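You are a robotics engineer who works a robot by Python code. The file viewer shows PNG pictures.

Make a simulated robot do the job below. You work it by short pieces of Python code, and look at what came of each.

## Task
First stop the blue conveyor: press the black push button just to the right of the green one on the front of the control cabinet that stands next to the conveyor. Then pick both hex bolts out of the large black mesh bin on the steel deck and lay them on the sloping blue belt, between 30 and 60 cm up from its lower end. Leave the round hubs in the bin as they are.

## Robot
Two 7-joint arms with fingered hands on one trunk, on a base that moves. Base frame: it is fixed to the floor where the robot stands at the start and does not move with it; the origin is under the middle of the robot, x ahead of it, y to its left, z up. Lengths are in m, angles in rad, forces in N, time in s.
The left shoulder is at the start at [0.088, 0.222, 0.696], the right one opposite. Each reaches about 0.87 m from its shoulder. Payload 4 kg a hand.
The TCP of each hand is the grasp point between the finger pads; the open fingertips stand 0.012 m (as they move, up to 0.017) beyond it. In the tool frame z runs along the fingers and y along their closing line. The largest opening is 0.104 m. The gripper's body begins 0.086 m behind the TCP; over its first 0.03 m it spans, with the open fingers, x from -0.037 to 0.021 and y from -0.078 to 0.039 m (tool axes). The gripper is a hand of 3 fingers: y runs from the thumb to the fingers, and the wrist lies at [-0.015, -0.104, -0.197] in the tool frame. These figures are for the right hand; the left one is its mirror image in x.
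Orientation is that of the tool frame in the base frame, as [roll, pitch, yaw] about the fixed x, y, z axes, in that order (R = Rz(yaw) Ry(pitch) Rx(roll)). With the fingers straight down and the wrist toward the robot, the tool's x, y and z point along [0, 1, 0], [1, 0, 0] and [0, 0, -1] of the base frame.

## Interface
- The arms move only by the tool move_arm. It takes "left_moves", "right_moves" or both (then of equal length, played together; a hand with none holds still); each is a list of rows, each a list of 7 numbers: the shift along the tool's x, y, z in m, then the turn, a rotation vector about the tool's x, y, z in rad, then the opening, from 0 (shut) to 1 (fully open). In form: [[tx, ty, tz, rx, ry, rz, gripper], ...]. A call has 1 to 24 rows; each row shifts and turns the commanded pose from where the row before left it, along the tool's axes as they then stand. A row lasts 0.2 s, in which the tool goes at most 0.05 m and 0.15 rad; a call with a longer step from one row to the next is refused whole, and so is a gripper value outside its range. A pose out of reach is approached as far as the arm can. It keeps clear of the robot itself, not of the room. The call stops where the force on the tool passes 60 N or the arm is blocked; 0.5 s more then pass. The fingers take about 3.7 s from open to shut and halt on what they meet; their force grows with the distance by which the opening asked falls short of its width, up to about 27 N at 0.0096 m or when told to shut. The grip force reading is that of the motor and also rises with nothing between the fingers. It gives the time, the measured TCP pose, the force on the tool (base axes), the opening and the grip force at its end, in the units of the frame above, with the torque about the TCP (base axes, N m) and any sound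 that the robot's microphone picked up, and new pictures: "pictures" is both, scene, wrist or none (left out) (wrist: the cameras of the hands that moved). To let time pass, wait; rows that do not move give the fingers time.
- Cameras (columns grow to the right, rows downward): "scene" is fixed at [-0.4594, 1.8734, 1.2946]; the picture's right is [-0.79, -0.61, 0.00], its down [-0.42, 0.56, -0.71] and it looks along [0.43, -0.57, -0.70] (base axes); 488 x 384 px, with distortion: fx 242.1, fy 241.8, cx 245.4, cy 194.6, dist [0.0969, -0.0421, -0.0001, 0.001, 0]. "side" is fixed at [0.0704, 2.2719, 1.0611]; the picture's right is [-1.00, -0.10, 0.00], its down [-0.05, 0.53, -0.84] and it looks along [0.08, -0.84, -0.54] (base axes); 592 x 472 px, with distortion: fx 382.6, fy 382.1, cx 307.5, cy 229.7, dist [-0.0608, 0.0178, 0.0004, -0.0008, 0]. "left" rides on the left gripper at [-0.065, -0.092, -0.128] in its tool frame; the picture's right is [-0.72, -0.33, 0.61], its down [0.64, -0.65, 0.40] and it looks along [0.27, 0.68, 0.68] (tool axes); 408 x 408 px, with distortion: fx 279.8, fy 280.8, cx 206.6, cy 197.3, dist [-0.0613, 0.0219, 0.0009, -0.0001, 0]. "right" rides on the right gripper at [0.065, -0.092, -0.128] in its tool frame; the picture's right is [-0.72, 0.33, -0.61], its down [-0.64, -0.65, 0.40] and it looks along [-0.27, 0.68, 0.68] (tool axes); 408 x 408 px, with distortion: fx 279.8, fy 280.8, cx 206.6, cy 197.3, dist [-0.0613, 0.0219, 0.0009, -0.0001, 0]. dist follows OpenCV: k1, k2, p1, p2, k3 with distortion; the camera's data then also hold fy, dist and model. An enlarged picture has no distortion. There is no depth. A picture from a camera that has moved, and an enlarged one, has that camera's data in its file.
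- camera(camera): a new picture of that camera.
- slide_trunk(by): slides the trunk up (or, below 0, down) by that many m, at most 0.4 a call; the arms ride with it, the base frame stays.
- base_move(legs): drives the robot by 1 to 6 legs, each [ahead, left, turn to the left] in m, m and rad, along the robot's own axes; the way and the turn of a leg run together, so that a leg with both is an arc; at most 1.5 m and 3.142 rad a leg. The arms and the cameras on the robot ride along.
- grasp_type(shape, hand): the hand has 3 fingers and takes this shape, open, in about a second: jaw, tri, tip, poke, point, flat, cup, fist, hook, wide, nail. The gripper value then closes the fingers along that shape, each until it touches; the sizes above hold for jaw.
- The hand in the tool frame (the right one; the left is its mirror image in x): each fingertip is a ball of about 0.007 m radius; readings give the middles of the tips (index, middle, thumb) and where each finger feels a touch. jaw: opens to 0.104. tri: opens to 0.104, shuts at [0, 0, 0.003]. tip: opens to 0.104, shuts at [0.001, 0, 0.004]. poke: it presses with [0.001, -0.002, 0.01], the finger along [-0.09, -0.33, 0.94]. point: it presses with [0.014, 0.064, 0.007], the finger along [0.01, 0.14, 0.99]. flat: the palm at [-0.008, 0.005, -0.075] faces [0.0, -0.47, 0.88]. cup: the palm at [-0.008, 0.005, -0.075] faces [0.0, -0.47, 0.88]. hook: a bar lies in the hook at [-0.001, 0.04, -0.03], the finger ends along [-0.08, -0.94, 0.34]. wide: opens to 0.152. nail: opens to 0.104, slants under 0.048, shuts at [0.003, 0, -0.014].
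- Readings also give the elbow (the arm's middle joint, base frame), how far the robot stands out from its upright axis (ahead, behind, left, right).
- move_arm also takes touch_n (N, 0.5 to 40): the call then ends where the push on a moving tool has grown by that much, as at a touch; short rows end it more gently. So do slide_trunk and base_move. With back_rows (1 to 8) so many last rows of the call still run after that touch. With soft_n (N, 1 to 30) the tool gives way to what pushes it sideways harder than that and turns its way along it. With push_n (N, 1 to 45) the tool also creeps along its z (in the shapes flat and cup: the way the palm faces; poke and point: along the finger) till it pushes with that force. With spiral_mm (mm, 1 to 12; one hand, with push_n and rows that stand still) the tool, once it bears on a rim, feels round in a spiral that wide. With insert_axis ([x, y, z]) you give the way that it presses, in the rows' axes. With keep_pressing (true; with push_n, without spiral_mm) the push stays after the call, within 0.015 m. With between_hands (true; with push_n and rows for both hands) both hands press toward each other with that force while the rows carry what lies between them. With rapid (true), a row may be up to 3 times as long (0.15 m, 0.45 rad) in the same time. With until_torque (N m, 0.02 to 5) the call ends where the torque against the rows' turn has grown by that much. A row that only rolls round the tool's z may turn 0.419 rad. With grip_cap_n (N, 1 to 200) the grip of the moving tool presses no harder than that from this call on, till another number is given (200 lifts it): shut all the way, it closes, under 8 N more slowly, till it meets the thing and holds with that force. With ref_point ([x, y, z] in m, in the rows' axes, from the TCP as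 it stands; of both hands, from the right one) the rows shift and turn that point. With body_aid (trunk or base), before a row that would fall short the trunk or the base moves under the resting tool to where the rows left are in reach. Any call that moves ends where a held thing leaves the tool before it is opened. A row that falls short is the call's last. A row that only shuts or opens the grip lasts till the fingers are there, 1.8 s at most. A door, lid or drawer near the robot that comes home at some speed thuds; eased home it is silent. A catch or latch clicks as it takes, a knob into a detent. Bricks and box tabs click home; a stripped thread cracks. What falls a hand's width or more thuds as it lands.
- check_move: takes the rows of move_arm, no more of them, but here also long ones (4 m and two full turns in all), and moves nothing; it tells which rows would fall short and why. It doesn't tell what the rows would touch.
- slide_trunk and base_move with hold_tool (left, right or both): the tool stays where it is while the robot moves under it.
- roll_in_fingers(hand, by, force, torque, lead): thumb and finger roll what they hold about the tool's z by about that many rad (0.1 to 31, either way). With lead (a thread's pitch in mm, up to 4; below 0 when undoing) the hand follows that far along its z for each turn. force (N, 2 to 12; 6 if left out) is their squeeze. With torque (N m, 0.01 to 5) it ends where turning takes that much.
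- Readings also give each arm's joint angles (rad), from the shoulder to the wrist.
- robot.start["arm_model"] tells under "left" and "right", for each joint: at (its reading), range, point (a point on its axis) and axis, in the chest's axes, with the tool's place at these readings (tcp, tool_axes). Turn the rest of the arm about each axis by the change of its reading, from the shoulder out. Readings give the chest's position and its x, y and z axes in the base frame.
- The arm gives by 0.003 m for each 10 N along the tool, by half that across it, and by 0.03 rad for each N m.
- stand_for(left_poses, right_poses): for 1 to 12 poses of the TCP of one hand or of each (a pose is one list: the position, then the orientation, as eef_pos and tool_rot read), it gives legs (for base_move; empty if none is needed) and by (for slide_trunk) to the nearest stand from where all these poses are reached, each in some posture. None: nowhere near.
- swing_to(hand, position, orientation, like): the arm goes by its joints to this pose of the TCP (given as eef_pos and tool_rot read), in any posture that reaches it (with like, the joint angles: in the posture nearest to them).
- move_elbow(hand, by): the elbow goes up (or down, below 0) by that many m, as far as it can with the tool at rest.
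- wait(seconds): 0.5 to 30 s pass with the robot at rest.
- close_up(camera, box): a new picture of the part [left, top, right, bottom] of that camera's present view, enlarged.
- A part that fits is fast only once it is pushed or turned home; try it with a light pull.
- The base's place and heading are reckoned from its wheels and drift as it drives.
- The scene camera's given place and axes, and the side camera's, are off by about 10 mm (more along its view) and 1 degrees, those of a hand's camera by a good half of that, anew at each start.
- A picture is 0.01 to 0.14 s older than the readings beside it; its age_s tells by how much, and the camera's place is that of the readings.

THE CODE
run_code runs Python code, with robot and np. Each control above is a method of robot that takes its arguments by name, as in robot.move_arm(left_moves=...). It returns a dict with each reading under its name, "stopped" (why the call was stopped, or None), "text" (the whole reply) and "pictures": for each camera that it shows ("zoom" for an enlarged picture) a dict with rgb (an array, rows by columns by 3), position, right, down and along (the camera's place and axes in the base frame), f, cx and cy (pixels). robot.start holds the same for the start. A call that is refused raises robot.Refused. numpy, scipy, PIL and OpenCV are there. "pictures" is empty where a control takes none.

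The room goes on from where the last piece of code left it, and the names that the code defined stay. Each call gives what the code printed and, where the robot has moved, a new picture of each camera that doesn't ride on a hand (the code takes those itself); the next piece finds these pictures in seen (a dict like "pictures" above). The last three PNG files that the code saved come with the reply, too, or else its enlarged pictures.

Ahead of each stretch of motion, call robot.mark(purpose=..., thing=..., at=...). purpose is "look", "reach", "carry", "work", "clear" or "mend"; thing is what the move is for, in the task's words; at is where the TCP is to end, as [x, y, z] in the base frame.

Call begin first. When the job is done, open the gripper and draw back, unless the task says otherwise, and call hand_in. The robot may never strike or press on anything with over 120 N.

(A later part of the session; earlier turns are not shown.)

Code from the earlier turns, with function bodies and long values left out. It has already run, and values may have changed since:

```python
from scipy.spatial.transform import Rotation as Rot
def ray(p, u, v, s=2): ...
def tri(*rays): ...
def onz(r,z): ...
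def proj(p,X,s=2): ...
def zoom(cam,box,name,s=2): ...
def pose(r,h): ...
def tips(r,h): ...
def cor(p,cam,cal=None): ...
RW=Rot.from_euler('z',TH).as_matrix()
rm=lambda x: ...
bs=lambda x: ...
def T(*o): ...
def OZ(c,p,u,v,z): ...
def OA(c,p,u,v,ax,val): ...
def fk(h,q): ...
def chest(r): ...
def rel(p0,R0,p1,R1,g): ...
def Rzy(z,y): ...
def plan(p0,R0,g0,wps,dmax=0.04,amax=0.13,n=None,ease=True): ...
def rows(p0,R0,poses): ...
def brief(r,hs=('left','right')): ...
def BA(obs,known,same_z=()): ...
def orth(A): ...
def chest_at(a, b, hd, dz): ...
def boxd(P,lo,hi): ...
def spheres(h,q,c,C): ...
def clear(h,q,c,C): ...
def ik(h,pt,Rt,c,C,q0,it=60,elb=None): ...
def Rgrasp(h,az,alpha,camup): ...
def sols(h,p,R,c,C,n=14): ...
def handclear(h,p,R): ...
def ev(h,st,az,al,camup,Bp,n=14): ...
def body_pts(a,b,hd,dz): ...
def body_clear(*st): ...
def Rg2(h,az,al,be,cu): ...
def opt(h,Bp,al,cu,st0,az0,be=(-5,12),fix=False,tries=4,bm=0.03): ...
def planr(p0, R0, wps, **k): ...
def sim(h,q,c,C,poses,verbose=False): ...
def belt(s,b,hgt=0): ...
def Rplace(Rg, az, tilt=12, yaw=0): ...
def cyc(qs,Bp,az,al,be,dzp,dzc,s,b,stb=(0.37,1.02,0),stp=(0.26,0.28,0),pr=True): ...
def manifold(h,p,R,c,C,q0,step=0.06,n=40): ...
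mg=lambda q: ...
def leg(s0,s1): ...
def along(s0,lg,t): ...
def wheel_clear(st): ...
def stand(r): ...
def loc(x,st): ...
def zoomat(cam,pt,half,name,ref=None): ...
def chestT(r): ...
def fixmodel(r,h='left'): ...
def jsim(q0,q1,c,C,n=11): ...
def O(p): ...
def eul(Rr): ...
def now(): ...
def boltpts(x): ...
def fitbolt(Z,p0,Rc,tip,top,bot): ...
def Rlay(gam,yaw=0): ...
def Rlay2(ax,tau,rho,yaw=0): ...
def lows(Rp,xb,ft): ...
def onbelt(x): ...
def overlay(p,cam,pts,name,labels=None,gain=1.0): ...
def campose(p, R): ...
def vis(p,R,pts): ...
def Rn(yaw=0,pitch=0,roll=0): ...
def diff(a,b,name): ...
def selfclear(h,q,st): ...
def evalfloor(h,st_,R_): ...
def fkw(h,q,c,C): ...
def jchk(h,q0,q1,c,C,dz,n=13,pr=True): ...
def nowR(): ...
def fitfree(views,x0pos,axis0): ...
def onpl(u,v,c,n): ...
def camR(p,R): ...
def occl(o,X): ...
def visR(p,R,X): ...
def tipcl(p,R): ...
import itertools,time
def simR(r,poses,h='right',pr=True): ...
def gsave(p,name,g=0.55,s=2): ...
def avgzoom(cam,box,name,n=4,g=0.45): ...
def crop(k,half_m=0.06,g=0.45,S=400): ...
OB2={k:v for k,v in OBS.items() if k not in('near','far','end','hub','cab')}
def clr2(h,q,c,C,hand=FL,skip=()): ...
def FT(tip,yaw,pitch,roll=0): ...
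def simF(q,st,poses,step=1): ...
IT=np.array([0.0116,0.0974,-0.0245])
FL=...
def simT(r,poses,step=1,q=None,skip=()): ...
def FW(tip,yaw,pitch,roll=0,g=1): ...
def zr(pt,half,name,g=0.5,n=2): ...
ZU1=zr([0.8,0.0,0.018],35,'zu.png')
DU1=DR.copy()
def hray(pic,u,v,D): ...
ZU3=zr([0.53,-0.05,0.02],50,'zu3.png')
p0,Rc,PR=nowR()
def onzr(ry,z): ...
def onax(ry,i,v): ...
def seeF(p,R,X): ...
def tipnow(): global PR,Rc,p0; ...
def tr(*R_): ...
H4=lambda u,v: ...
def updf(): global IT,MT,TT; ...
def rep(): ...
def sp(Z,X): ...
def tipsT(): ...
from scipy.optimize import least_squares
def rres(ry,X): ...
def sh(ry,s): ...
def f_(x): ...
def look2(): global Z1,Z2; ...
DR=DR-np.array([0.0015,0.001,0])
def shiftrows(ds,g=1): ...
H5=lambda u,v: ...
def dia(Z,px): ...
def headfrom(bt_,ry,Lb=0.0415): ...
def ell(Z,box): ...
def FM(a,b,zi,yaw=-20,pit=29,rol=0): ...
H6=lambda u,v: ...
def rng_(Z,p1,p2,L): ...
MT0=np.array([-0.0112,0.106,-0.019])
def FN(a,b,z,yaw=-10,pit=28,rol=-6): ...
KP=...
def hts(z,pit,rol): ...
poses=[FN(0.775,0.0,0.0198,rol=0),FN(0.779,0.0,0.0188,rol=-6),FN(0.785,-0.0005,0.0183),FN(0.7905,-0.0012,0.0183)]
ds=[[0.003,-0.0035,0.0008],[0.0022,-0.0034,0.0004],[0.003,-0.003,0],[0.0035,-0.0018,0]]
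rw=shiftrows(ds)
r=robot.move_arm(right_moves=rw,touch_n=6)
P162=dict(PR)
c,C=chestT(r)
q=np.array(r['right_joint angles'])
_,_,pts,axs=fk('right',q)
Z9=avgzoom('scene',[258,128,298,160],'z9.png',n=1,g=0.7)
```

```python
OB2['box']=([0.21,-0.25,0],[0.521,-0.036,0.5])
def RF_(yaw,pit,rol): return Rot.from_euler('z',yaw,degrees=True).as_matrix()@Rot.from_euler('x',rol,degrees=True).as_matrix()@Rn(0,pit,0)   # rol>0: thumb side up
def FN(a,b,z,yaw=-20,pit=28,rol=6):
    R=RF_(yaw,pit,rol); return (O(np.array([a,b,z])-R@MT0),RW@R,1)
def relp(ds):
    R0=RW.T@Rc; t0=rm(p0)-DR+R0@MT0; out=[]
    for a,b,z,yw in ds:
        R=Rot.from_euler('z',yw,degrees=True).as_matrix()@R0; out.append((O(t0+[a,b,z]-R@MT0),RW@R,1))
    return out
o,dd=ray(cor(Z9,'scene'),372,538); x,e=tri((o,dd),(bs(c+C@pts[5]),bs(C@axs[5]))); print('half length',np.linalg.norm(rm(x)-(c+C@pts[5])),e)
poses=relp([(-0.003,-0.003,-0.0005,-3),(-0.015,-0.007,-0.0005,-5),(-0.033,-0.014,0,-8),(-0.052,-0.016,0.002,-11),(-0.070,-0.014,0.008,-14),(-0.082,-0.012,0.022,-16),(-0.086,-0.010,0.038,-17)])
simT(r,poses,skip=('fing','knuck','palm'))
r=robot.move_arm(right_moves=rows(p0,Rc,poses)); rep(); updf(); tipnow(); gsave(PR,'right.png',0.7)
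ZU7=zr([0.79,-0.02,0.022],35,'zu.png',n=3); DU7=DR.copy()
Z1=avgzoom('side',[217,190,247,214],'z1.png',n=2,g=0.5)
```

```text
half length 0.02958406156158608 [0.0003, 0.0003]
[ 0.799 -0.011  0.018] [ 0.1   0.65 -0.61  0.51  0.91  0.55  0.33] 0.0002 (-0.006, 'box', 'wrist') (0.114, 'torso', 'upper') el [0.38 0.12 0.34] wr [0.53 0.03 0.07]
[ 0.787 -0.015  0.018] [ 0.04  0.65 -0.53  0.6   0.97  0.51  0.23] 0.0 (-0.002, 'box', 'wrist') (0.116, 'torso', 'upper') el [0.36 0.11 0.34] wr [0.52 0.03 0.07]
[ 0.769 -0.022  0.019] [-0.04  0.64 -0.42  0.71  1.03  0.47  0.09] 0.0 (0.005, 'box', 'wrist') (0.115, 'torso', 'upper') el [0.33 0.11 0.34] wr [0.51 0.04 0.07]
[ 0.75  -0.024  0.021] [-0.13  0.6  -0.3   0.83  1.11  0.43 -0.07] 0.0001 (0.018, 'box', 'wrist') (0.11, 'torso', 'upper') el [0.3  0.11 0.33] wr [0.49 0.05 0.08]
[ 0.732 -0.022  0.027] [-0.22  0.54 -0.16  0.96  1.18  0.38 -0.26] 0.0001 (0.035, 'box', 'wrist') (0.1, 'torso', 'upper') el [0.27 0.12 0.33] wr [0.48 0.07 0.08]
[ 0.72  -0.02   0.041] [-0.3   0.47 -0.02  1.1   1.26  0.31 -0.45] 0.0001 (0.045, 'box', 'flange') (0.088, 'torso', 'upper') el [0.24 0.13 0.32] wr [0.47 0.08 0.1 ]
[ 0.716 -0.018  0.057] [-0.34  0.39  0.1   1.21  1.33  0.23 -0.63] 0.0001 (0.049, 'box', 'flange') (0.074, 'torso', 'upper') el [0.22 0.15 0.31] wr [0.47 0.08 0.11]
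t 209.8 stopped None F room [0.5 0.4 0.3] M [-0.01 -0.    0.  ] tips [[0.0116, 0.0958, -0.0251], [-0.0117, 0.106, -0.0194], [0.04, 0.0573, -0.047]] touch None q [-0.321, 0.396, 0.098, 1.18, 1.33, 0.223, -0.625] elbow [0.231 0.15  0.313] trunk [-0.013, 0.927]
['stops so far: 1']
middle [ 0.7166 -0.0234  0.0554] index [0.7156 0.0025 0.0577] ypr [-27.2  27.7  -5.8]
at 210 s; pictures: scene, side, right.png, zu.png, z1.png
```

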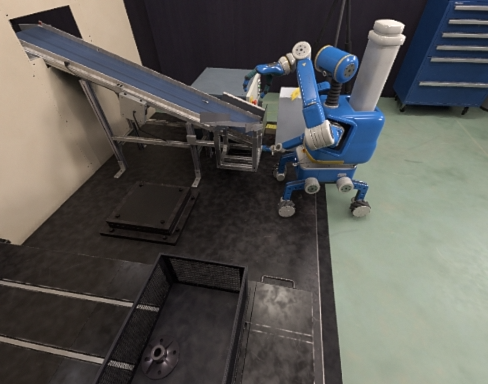

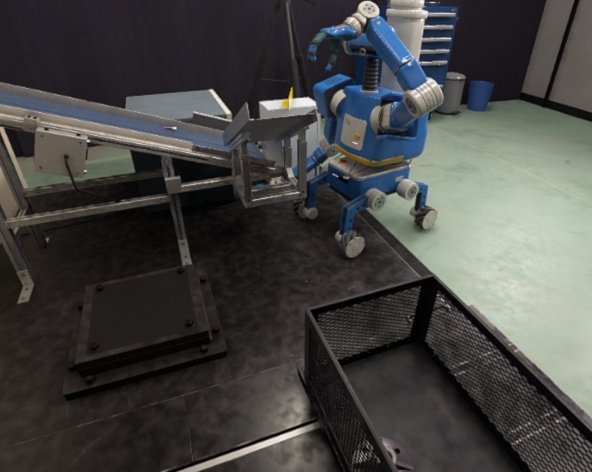

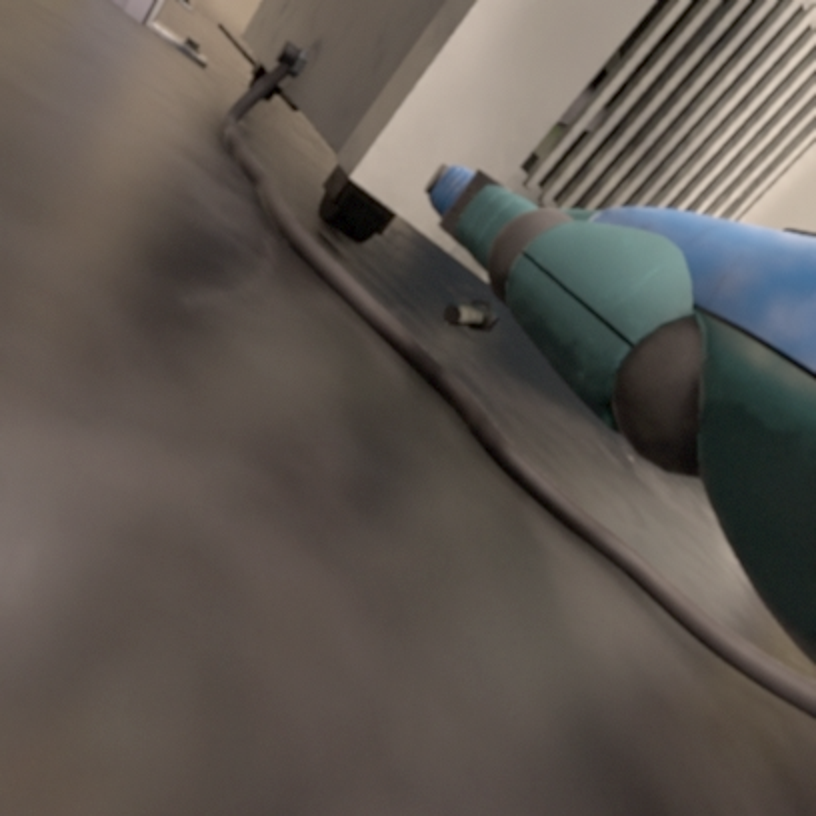

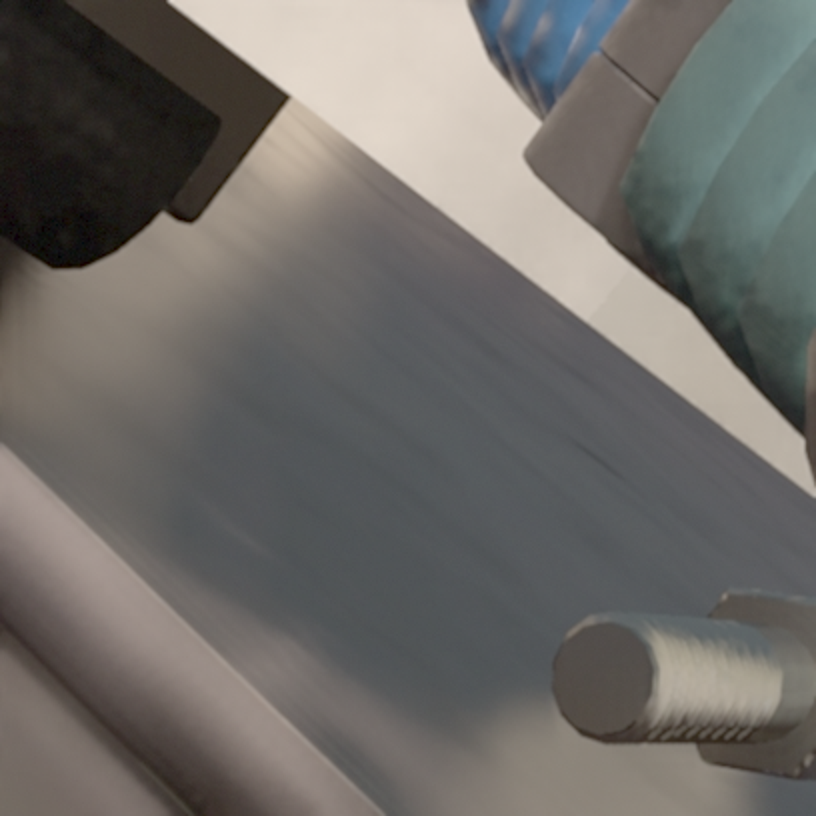

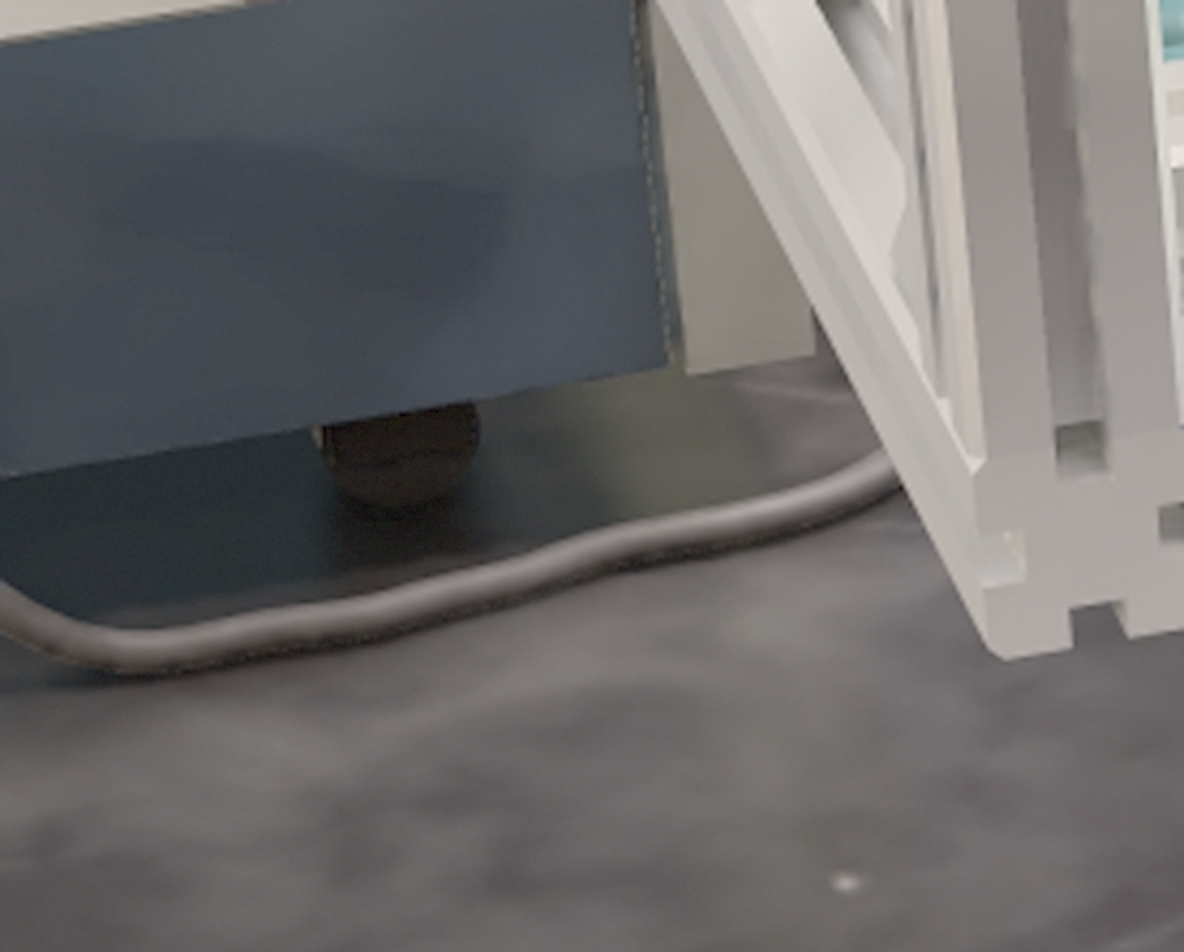

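```python
H7=lambda u,v: hray(ZU7,u,v,DU7)
print('fork',onax(H7(190,223),0,0.8031).round(4),onax(H7(290,97),0,0.8031).round(4))
ZU8=avgzoom('right',[202,124,272,194],'zu.png',n=3,g=0.5); H8=lambda u,v: hray(ZU8,u,v,DU7)
for a in (0.770,0.775,0.78,0.785): print(onax(H7(602,679),0,a).round(4), np.linalg.norm(onax(H7(602,679),0,a)[:2]-[0.744,0.009]))
print(rm(H7(0,0)[0]))
```

```text
fork [0.8031 0.0021 0.0223] [0.8031 0.0017 0.0362]
[ 0.77   -0.0404  0.0158] 0.055791688154744994
[ 0.775  -0.0442  0.0148] 0.061572477233965216
[ 0.78   -0.048   0.0138] 0.06744673032700912
[ 0.785  -0.0519  0.0128] 0.07339200845042804
[0.5404 0.1358 0.0611]
at 210 s; pictures: zu.png
```

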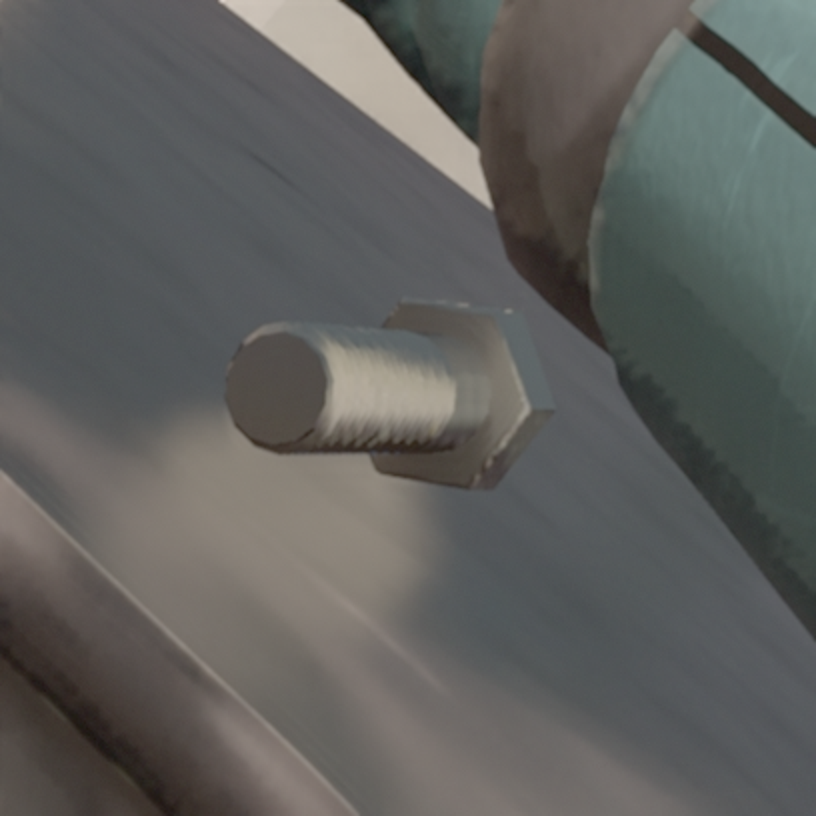

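```python
dist=0.0204*rng_(ZU8,(494,317),(380,472),1); print(dist, 0.0204*rng_(ZU8,(402,304),(470,487),1))
o,d=H8(437,395); hh=rm(o+dist*d/np.linalg.norm(d)); print('head by size',hh)
for a in (0.770,0.773,0.776): bt_=onax(H8(277,388),0,a); print(bt_.round(4),headfrom(bt_,H8(437,395)))
```

```text
0.35508375387826274 0.34554160037931825
head by size [ 0.8115 -0.0894  0.0169]
[ 0.77   -0.0404  0.0159] (array([ 0.7935, -0.0745,  0.0198]), np.float64(-55.4))
[ 0.773  -0.0427  0.0153] (array([ 0.7963, -0.0768,  0.0193]), np.float64(-55.6))
[ 0.776  -0.045   0.0147] (array([ 0.7992, -0.0792,  0.0189]), np.float64(-55.8))
at 210 s; pictures: none, as the robot has not moved
```

```python
Y=-27
poses=[FN(0.718,-0.014,0.048,-25,28,5),FN(0.722,-0.006,0.036,Y,28,5),FN(0.731,-0.005,0.026,Y,28,5),FN(0.744,-0.011,0.0208,Y,28,5),FN(0.760,-0.0195,0.0187,Y,28,5),FN(0.776,-0.028,0.0182,Y,28,5),FN(0.787,-0.034,0.018,Y,28,5),FN(0.7935,-0.0398,0.018,Y,28,5)]
simT(r,poses,step=3,skip=('fing','knuck','palm'))
rw=rows(p0,Rc,poses); print(robot.check_move(right_moves=rw)['text'])
r=robot.move_arm(right_moves=rw[:4]); rep(); tipnow()
if r['stopped'] is None:
    r=robot.move_arm(right_moves=rows(p0,Rc,poses[4:6]),touch_n=7); rep(); updf(); tipnow(); look2()
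```

```text
[ 0.718 -0.014  0.048] [-0.32  0.37  0.09  1.18  1.33  0.25 -0.63] 0.0001 (0.057, 'box', 'flange') (0.07, 'torso', 'upper') el [0.23 0.15 0.31] wr [0.47 0.09 0.11]
[ 0.744 -0.011  0.021] [-0.18  0.39  0.01  0.97  1.27  0.34 -0.51] 0.0 (0.076, 'box', 'flange') (0.06, 'legR', 'elbow') el [0.28 0.16 0.3 ] wr [0.5  0.1  0.08]
[ 0.787 -0.034  0.018] [-0.01  0.47 -0.1   0.73  1.21  0.37 -0.31] 0.0 (0.052, 'box', 'wrist') (0.081, 'legR', 'elbow') el [0.34 0.15 0.31] wr [0.54 0.08 0.08]
[ 0.793 -0.04   0.018] [ 0.03  0.49 -0.13  0.68  1.2   0.38 -0.26] 0.0 (0.046, 'box', 'wrist') (0.085, 'legR', 'elbow') el [0.35 0.15 0.32] wr [0.55 0.07 0.08]
every row is in reach
right fingertips at the last pose, as now bent (base frame): [[0.699, 0.325, 0.021], [0.71, 0.303, 0.019], [0.654, 0.354, 0.025]]
t 211.7 stopped None F room [0.6 0.  0.1] M [ 0.02 -0.01  0.  ] tips [[0.0116, 0.0958, -0.0251], [-0.0117, 0.106, -0.0194], [0.0414, 0.0562, -0.047]] touch None q [-0.166, 0.391, 0.002, 0.944, 1.251, 0.347, -0.497] elbow [0.284 0.157 0.304] trunk [-0.013, 0.927]
['stops so far: 1']
middle [ 0.7429 -0.0091  0.0229] index [0.7428 0.0169 0.025 ] ypr [-29.1  28.2  -5.4]
t 213.8 stopped None F room [-2.2 -0.1  1.6] M [ 0.   -0.19  0.07] tips [[0.0116, 0.0958, -0.0251], [-0.0117, 0.106, -0.0194], [0.0414, 0.0562, -0.047]] touch None q [-0.038, 0.454, -0.072, 0.761, 1.21, 0.363, -0.347] elbow [0.326 0.151 0.308] trunk [-0.013, 0.927]
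['stops so far: 1']
middle [ 0.7754 -0.0287  0.0193] index [ 0.7755 -0.0027  0.0216] ypr [-29.7  27.8  -5.8]
pred side [array([586., 346.]), array([562., 300.]), array([769., 413.])] scene [array([419., 312.]), array([436., 269.]), array([483., 404.])]
at 214 s; pictures: scene, side, z1.png, z2.png
```

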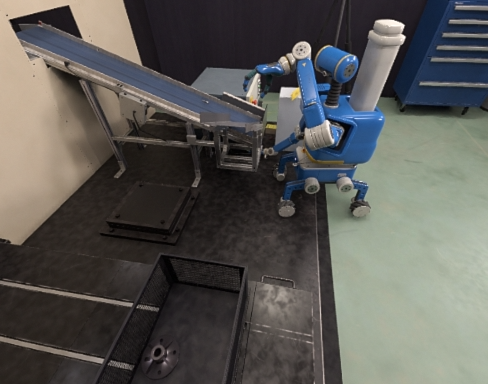

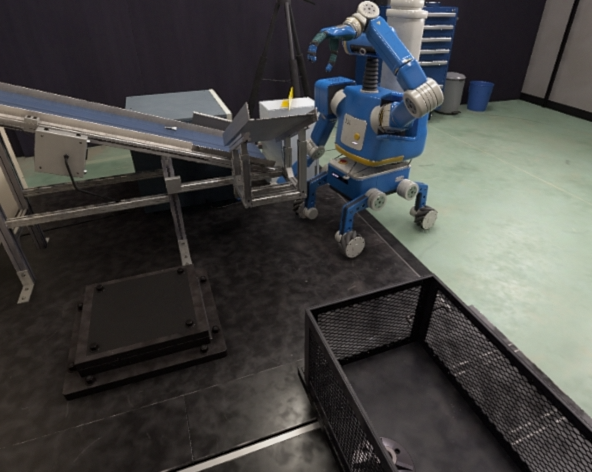

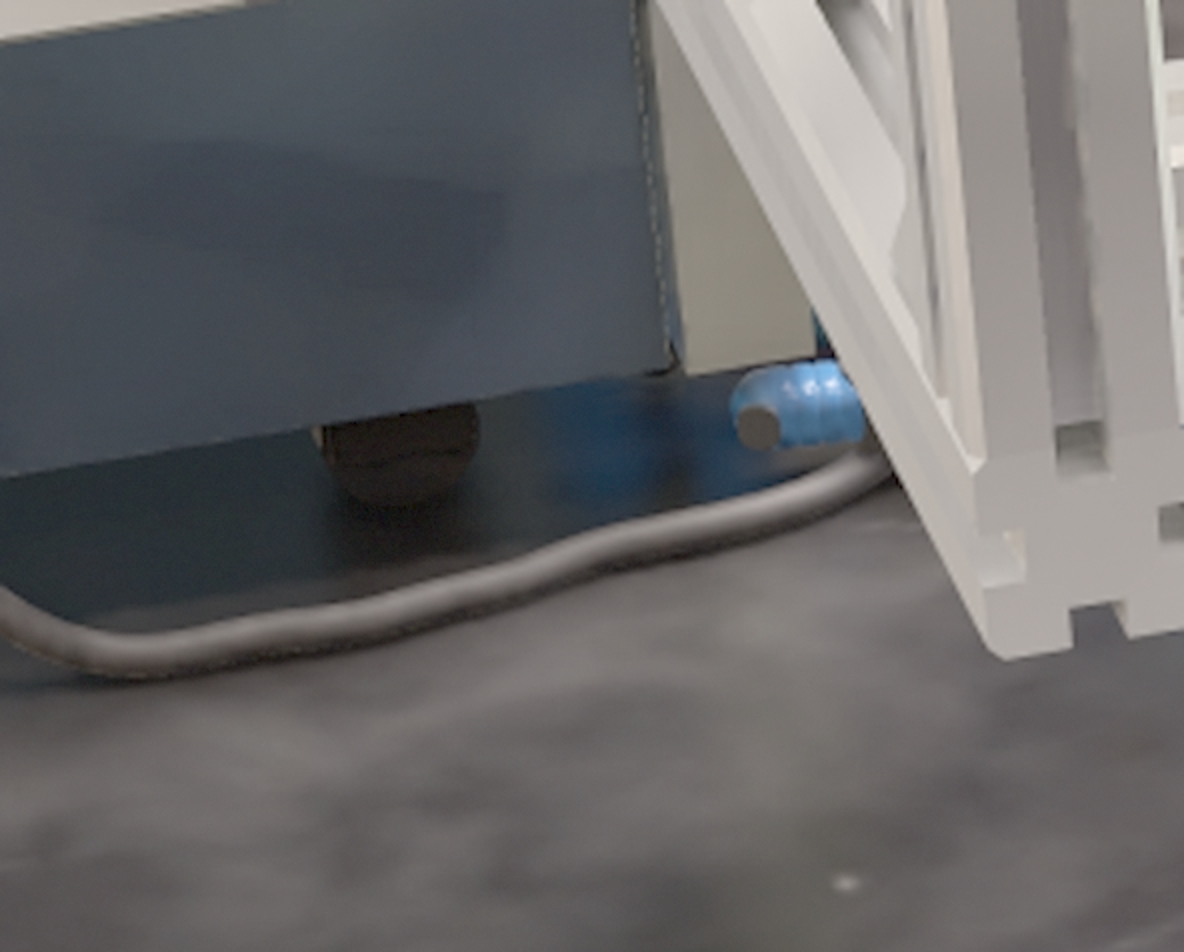

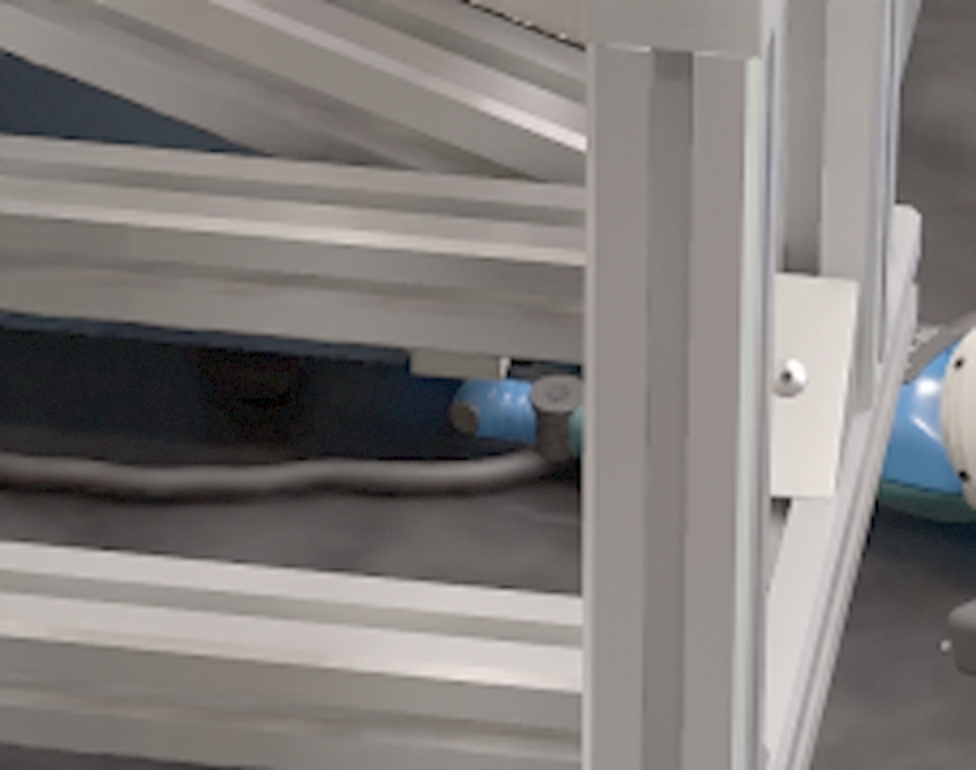

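```python
r=robot.move_arm(right_moves=shiftrows([[0.006,-0.003,-0.0005],[0.006,-0.003,-0.0003],[0.005,-0.0048,0]]),touch_n=7); rep(); updf(); tipnow(); look2()
```

```text
t 215.4 stopped stopped in row 3 (right hand): the force on the tool changed by as much as was asked; the commanded pose now lies on the row's line, as far along as the tool got F room [-4.3 -1.9  3.5] M [ 0.17 -0.17  0.08] tips [[0.0122, 0.0969, -0.025], [-0.0117, 0.106, -0.0194], [0.039, 0.0568, -0.0471]] touch None q [0.038, 0.489, -0.145, 0.639, 1.162, 0.394, -0.216] elbow [0.354 0.146 0.318] trunk [-0.014, 0.926]
['stops so far: 1', "stopped in row 3 (right hand): the force on the tool changed by as much as was asked; the commanded pose now lies on the row's line, as far along as the tool got"]
middle [ 0.7895 -0.0398  0.0202] index [ 0.7907 -0.0138  0.023 ] ypr [-29.6  28.1  -5.8]
pred side [array([499., 328.]), array([481., 283.]), array([687., 390.])] scene [array([373., 282.]), array([394., 241.]), array([445., 370.])]
at 215 s; pictures: scene, side, z1.png, z2.png
```

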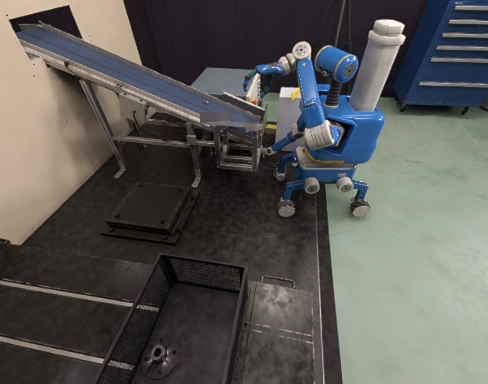

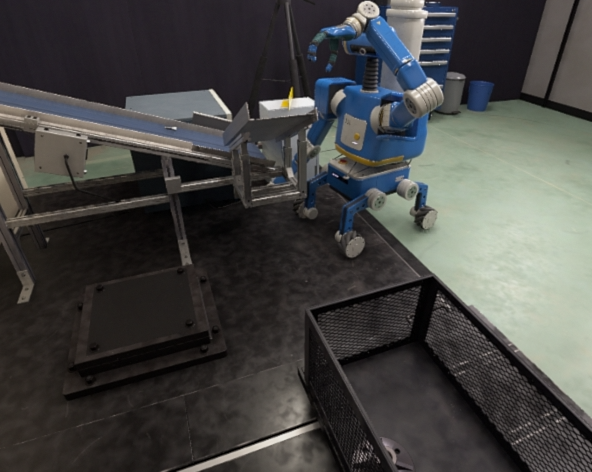

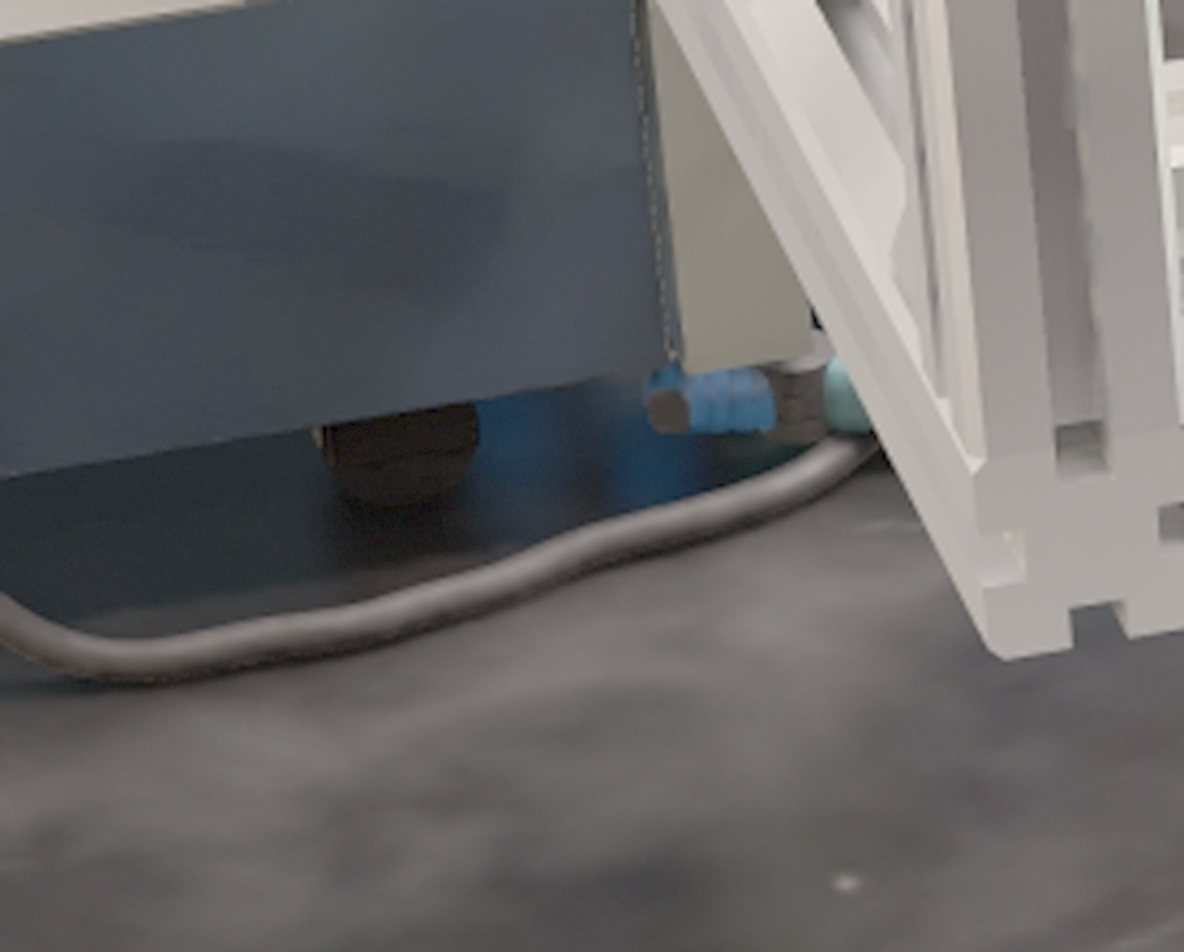

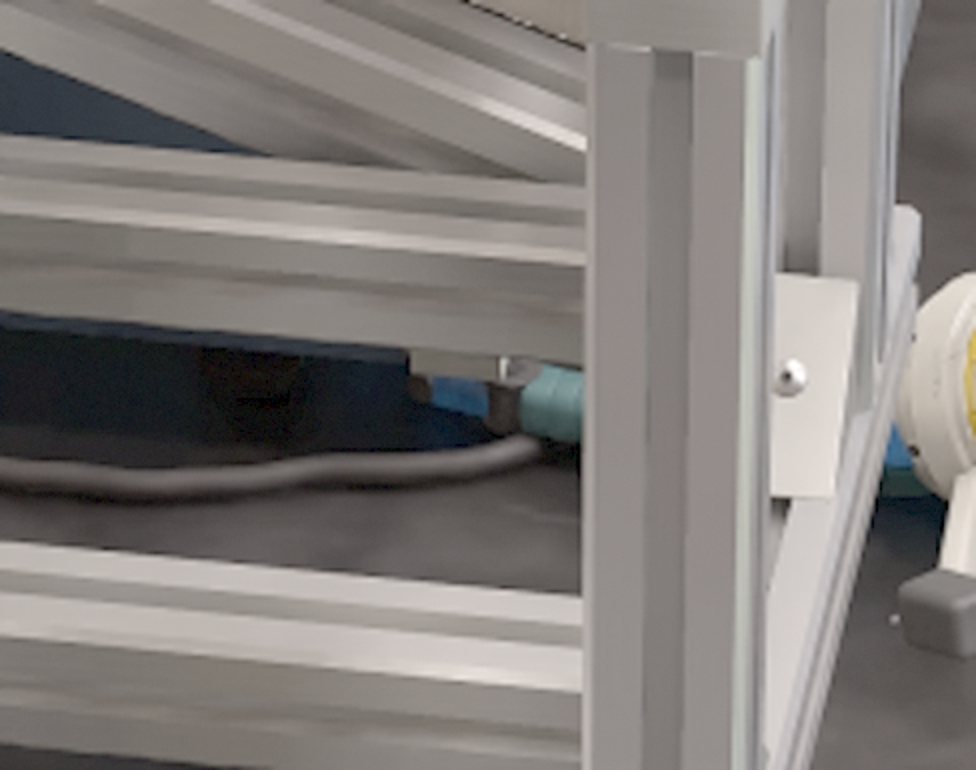

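```python
poses=relp([(-0.022,-0.003,-0.0007,0),(-0.060,-0.008,0.001,0),(-0.085,-0.004,0.016,0),(-0.095,0.008,0.038,-1),(-0.098,0.016,0.052,-2)])
simT(r,poses,skip=('fing','knuck','palm'))
r=robot.move_arm(right_moves=rows(p0,Rc,poses)); rep(); updf(); tipnow(); gsave(PR,'right.png',0.7)
Z2=avgzoom('scene',[240,128,280,160],'z2.png',n=1,g=0.6)
```

```text
[ 0.767 -0.043  0.02 ] [-0.07  0.49 -0.09  0.78  1.19  0.37 -0.28] 0.0001 (0.042, 'box', 'wrist') (0.085, 'legR', 'elbow') el [0.32 0.14 0.32] wr [0.52 0.07 0.08]
[ 0.729 -0.048  0.021] [-0.18  0.49 -0.07  0.9   1.21  0.38 -0.3 ] 0.0001 (0.037, 'box', 'flange') (0.088, 'legR', 'elbow') el [0.28 0.13 0.32] wr [0.49 0.07 0.08]
[ 0.704 -0.044  0.036] [-0.3   0.45  0.01  1.07  1.26  0.33 -0.43] 0.0001 (0.032, 'box', 'flange') (0.084, 'torso', 'upper') el [0.24 0.14 0.32] wr [0.46 0.07 0.09]
[ 0.694 -0.032  0.058] [-0.37  0.32  0.19  1.25  1.36  0.21 -0.71] 0.0 (0.046, 'box', 'flange') (0.06, 'torso', 'upper') el [0.21 0.17 0.31] wr [0.45 0.09 0.11]
[ 0.691 -0.024  0.072] [-0.37  0.17  0.36  1.35  1.45  0.09 -0.99] 0.0002 (0.056, 'box', 'flange') (0.028, 'torso', 'elbow') el [0.2  0.21 0.3 ] wr [0.45 0.1  0.13]
t 217.0 stopped None F room [-0.4 -0.3 -0.6] M [-0.02  0.01  0.01] tips [[0.0122, 0.0965, -0.0254], [-0.0098, 0.106, -0.0192], [0.041, 0.0554, -0.047]] touch None q [-0.333, 0.124, 0.417, 1.319, 1.363, 0.056, -0.97] elbow [0.213 0.218 0.292] trunk [-0.014, 0.926]
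['stops so far: 1']
middle [ 0.694  -0.021   0.0695] index [0.6948 0.0035 0.0724] ypr [-31.8  27.9  -5.6]
at 217 s; pictures: scene, side, right.png, z2.png
```

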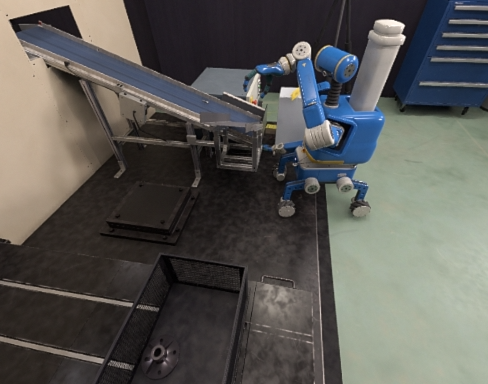

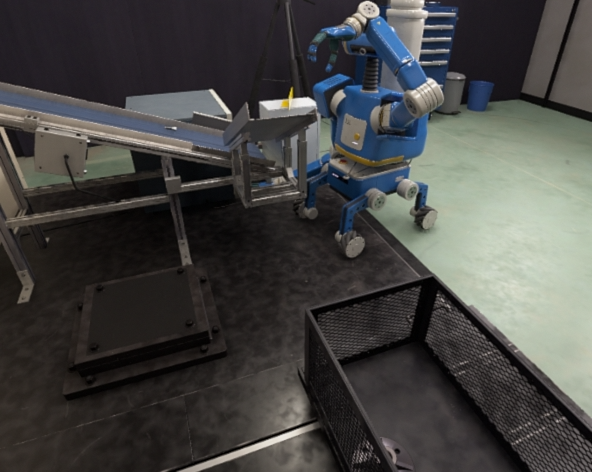

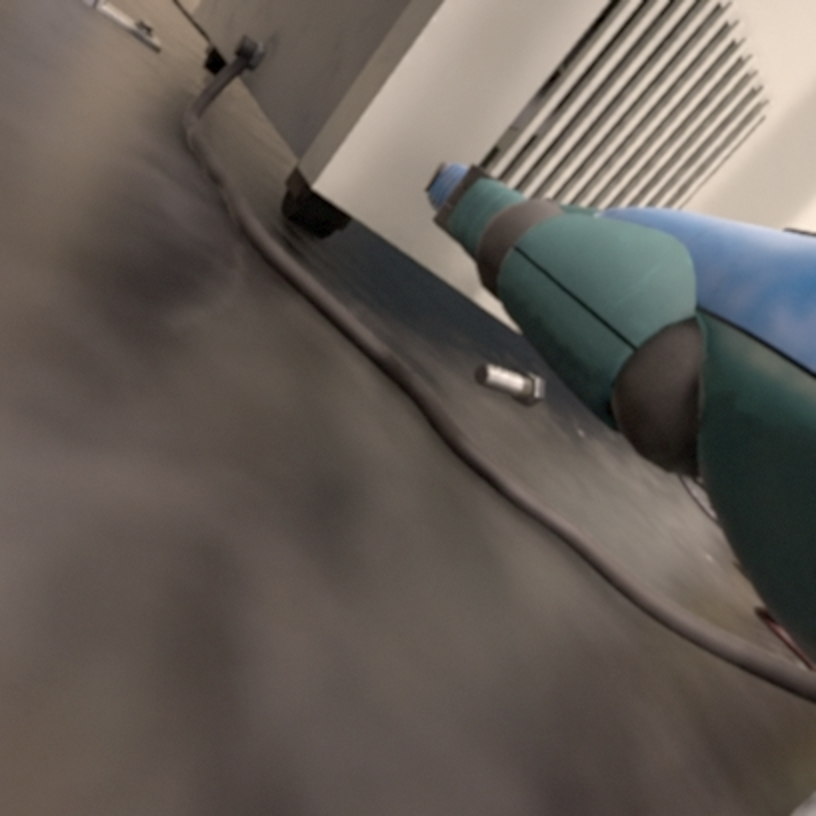

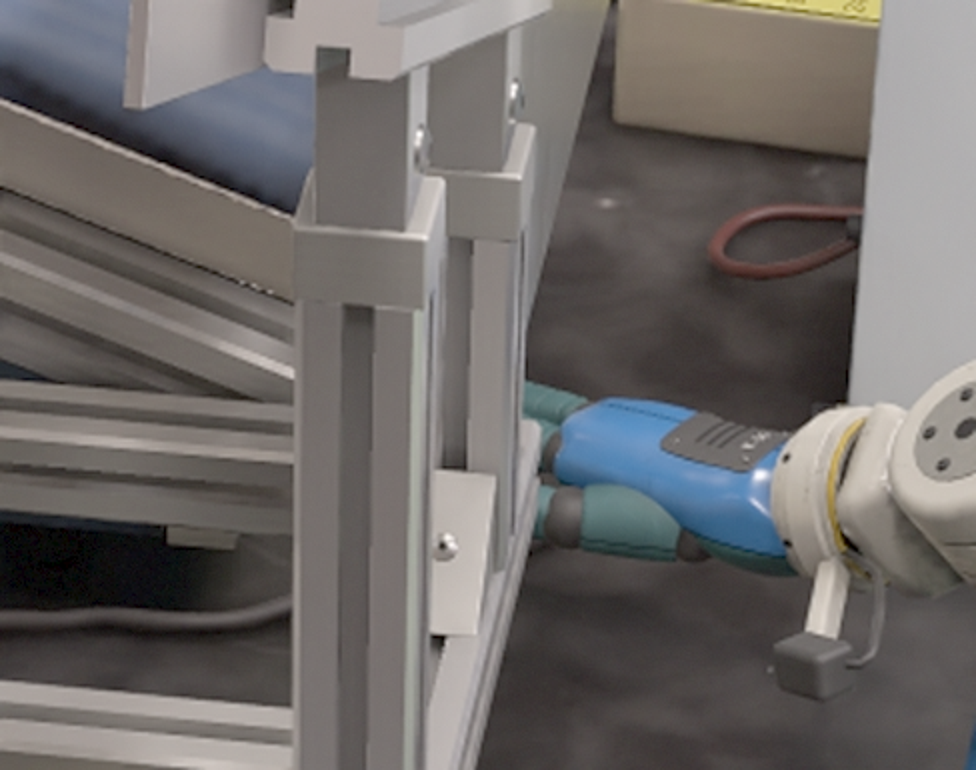

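```python
time.sleep(1.0)
ZU9=avgzoom('right',[220,157,290,227],'zu.png',n=2,g=0.6); DU9=DR.copy(); H9=lambda u,v: hray(ZU9,u,v,DU9)
tipnow(); PU9=PR
print(onzr(hray(PR,483,374,DR),0.0153),onzr(hray(PR,529,388,DR),0.0195),onax(hray(PR,312,187,DR),0,0.7413))
ZU9b=avgzoom('right',[125,65,195,135],'zub.png',n=2,g=0.6)
```

```text
middle [ 0.6939 -0.0208  0.0696] index [0.6947 0.0038 0.0725] ypr [-31.8  27.9  -5.6]
[ 0.7298 -0.076   0.0153] [ 0.739  -0.127   0.0195] [0.7413 0.0583 0.043 ]
at 218 s; pictures: zu.png, zub.png
```

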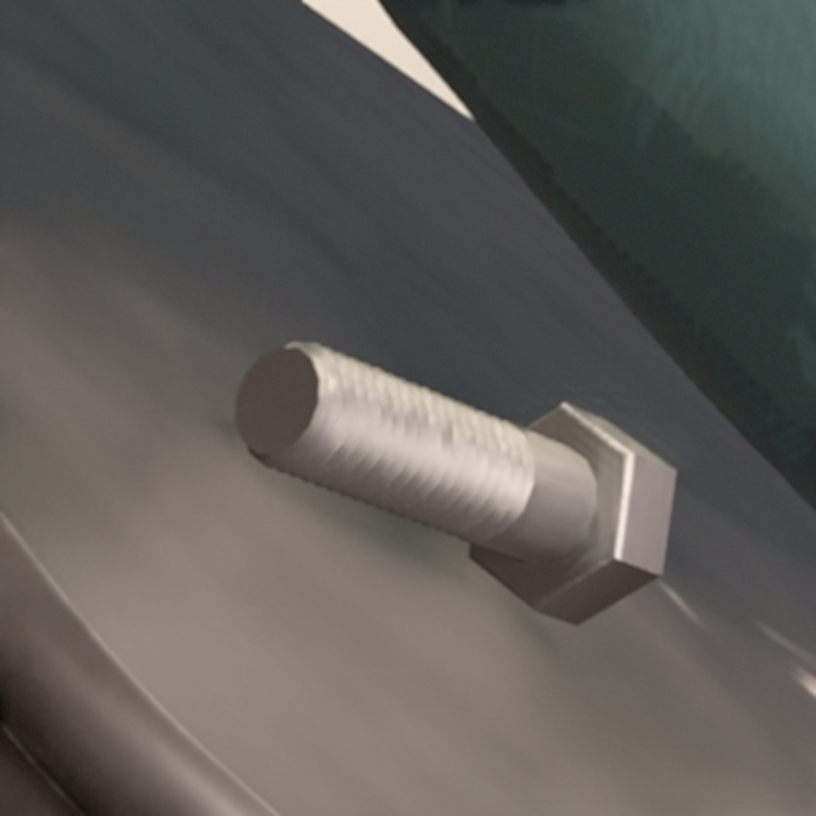

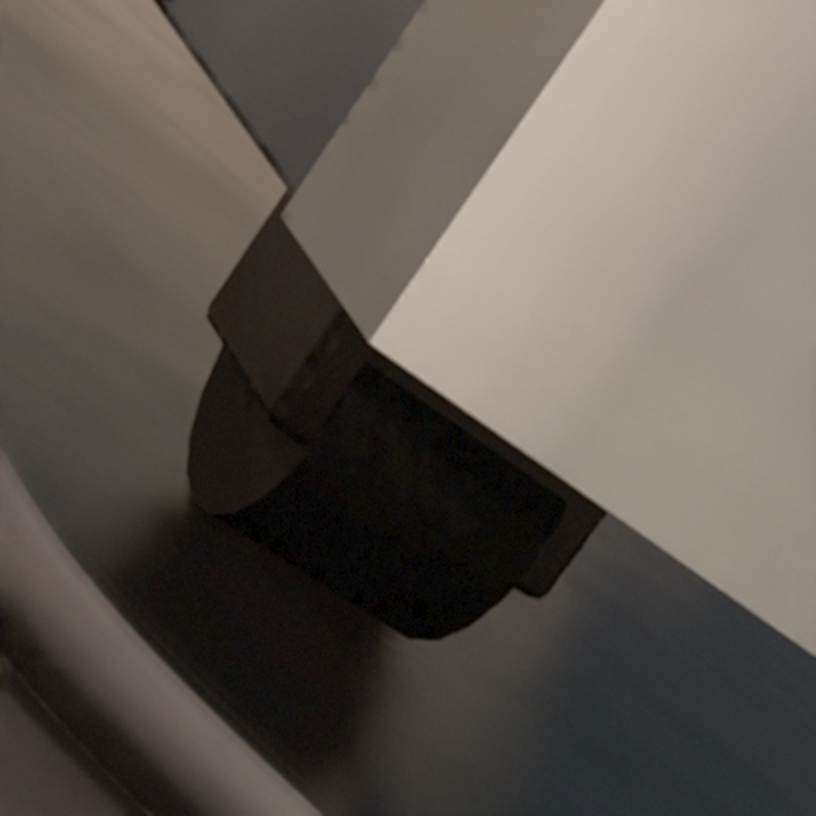

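```python
def boltpts(x,spec):
    a,b,z,phi,sp_,L,hh=x[:7]; el=np.arcsin(0.0043/0.0415)
    u=np.array([np.cos(phi)*np.cos(el),np.sin(phi)*np.cos(el),np.sin(el)]); v=np.array([-np.sin(phi),np.cos(phi),0]); w=np.cross(u,v); t=np.array([a,b,z]); out=[]
    for kind,k in spec:
        if kind=='t': out.append(t)
        else:
            an=sp_+k*np.pi/3; out.append(t+u*(L+(hh if kind=='o' else 0))+0.0102*(np.cos(an)*v+np.sin(an)*w))
    return out
def fitbolt(H,obs,x0,zw=0.3):
    spec=[o[:2] for o in obs]; rys=[H(*o[2:]) for o in obs]; best=None
    for s0 in np.arange(0,6.28,0.7):
        f=lambda x: np.r_[np.concatenate([rres(ry,X) for ry,X in zip(rys,boltpts(x,spec))]),zw*(x[2]-0.0155),0.3*(x[5]-0.042),0.1*(x[6]-0.0075)]
        so=least_squares(f,[*x0,s0,0.042,0.0075],x_scale=[.001,.001,.001,.02,.1,.001,.001])
        if best is None or so.cost<best.cost: best=so
    x=best.x; print('tip',x[:3].round(4),'phi',np.degrees(x[3]).round(1),'L',x[5].round(4),x[6].round(4),'res',np.abs(best.fun).max().round(5)); return x
obs=[('t',0,277,402),('i',0,562,404),('i',1,630,452),('i',2,617,557),('i',3,533,608),('i',4,470,555),('o',1,677,470),('o',2,662,575),('o',3,577,624)]
xb=fitbolt(H9,obs,[0.73,-0.076,0.0155,-1.4]); fitbolt(H9,obs,[0.73,-0.076,0.0155,-1.4],zw=0.0)
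print(onax(hray(ZU9b,541,598,DR),0,0.8031),onax(hray(ZU9b,370,342,DR),0,0.7413))
```

```text
tip [ 0.7165 -0.0688  0.0163] phi -89.5 L 0.0415 0.0076 res 0.00023
tip [ 0.7155 -0.0676  0.0166] phi -89.5 L 0.0413 0.0075 res 0.00021
[0.8031 0.0023 0.0233] [0.7413 0.0576 0.0429]
at 218 s; pictures: none, as the robot has not moved
```

```python
TIPH=np.array([[0,0.035,0.003,0.008],[0,-0.035,0.003,0.009],[0.005,0.052,-0.032,0.011],[-0.011,0.035,-0.035,0.011],[0.005,-0.04,-0.04,0.013],[0.008,0.035,-0.078,0.015]])
def Rbelt(yaw,rol): return Rot.from_euler('y',-19.5,degrees=True).as_matrix()@Rn(yaw,0,rol)
t0=time.time()
for yaw,s in [(180,0.39),(-90,0.42)]:
    res=[]
    for (a,b,hd),dz,rol in itertools.product([(0.28,0.5,0),(0.28,0.5,20),(0.30,0.5,35),(0.26,0.45,50)],[0.2,0.3],[-30,0,30]):
        c,C=chest_at(a,b,hd,dz); so=sols('right',belt(s,0.31,0.012),Rbelt(yaw,rol),c,C,n=5)
        so=[o for o in so if o[1]>0.1]
        if so:
            o=max(so,key=lambda o:o[1]); res.append((round(o[1],2),(a,b,hd,dz),rol,clr2('right',o[2],c,C,TIPH,skip=('fing','knuck'))[0],o[2].round(2),round(body_clear(a,b,hd,dz).min(),3)))
    print(yaw,time.time()-t0)
    for x in sorted(res,key=lambda x:-x[0])[:10]: print('  ',x)
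```

```text
180 2.014132022857666
   (0.75, (0.3, 0.5, 35, 0.2), 0, (0.066, 'conv9', 'palm'), array([ 1.  ,  1.45, -1.57,  1.26, -1.12,  1.25,  0.48]), np.float64(0.097))
   (0.69, (0.3, 0.5, 35, 0.3), 30, (0.056, 'conv9', 'palm'), array([ 0.57,  1.18, -1.13,  0.73, -0.85,  1.32, -0.32]), np.float64(0.145))
   (0.68, (0.26, 0.45, 50, 0.3), 0, (0.066, 'conv9', 'palm'), array([ 0.3 ,  1.26, -0.73,  0.9 , -1.4 ,  1.33,  0.38]), np.float64(0.06))
   (0.62, (0.26, 0.45, 50, 0.2), 30, (0.056, 'conv9', 'palm'), array([ 0.07,  1.5 , -0.59,  0.96, -0.8 ,  1.38, -0.18]), np.float64(0.06))
   (0.61, (0.28, 0.5, 20, 0.2), 0, (0.066, 'conv9', 'palm'), array([ 1.35,  0.94, -1.95,  0.85, -0.9 ,  1.31,  0.33]), np.float64(0.13))
   (0.54, (0.26, 0.45, 50, 0.3), 30, (0.056, 'conv9', 'palm'), array([ 0.28,  1.22, -0.79,  0.57, -0.86,  1.39, -0.36]), np.float64(0.06))
   (0.53, (0.3, 0.5, 35, 0.3), 0, (0.066, 'conv9', 'palm'), array([ 1.09,  0.28,  2.04,  1.  ,  1.74,  1.47, -0.58]), np.float64(0.145))
   (0.51, (0.3, 0.5, 35, 0.2), 30, (0.056, 'conv9', 'palm'), array([ 0.33,  1.33, -0.56,  1.06, -1.14,  1.49, -0.05]), np.float64(0.097))
   (0.49, (0.3, 0.5, 35, 0.3), -30, (0.052, 'conv9', 'palm'), array([ 0.82,  0.94, -1.29,  0.77,  1.47, -1.52, -2.29]), np.float64(0.145))
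   (0.49, (0.26, 0.45, 50, 0.2), -30, (0.052, 'conv9', 'palm'), array([ 0.86,  1.39, -1.48,  1.04, -1.35,  1.51,  0.9 ]), np.float64(0.06))
-90 3.6367852687835693
   (0.68, (0.3, 0.5, 35, 0.3), 0, (0.066, 'conv10', 'palm'), array([ 0.92,  1.21, -1.67,  1.38, -2.18,  1.25, -0.12]), np.float64(0.145))
   (0.66, (0.26, 0.45, 50, 0.3), 30, (0.056, 'conv11', 'palm'), array([ 0.85,  1.14, -1.69,  0.69, -1.48,  1.34, -0.99]), np.float64(0.06))
   (0.64, (0.3, 0.5, 35, 0.3), 30, (0.056, 'conv11', 'palm'), array([ 1.02,  1.  , -1.78,  0.81, -1.59,  1.37, -0.92]), np.float64(0.145))
   (0.63, (0.28, 0.5, 0, 0.2), 0, (0.066, 'conv10', 'palm'), array([ 1.35,  0.37, -1.67,  0.76, -2.11,  1.38, -0.6 ]), np.float64(0.13))
   (0.61, (0.3, 0.5, 35, 0.2), -30, (-0.009, 'chF3', 'wrist'), array([ 0.01,  0.28,  0.27,  1.76, -0.66, -1.39,  2.25]), np.float64(0.097))
   (0.58, (0.26, 0.45, 50, 0.3), -30, (-0.011, 'chF3', 'wrist'), array([ 0.01,  0.18,  0.59,  1.43, -0.83, -1.11,  2.41]), np.float64(0.06))
   (0.53, (0.28, 0.5, 20, 0.3), 0, (0.066, 'conv10', 'palm'), array([ 0.97,  0.79, -1.45,  1.01, -2.33,  1.36, -0.4 ]), np.float64(0.186))
   (0.53, (0.3, 0.5, 35, 0.3), -30, (0.005, 'chF3', 'wrist'), array([ 0.98,  1.11, -2.01,  1.49,  0.55, -1.32, -2.47]), np.float64(0.145))
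   (0.53, (0.26, 0.45, 50, 0.2), 0, (-0.013, 'bar1', 'elbow'), array([ 0.51,  0.13,  1.11,  1.56, -0.94, -1.47,  1.44]), np.float64(0.06))
   (0.53, (0.26, 0.45, 50, 0.3), 0, (0.066, 'conv10', 'palm'), array([ 0.3 ,  1.29, -0.89,  1.31, -2.34,  1.37, -0.28]), np.float64(0.06))
at 218 s; pictures: none, as the robot has not moved
```

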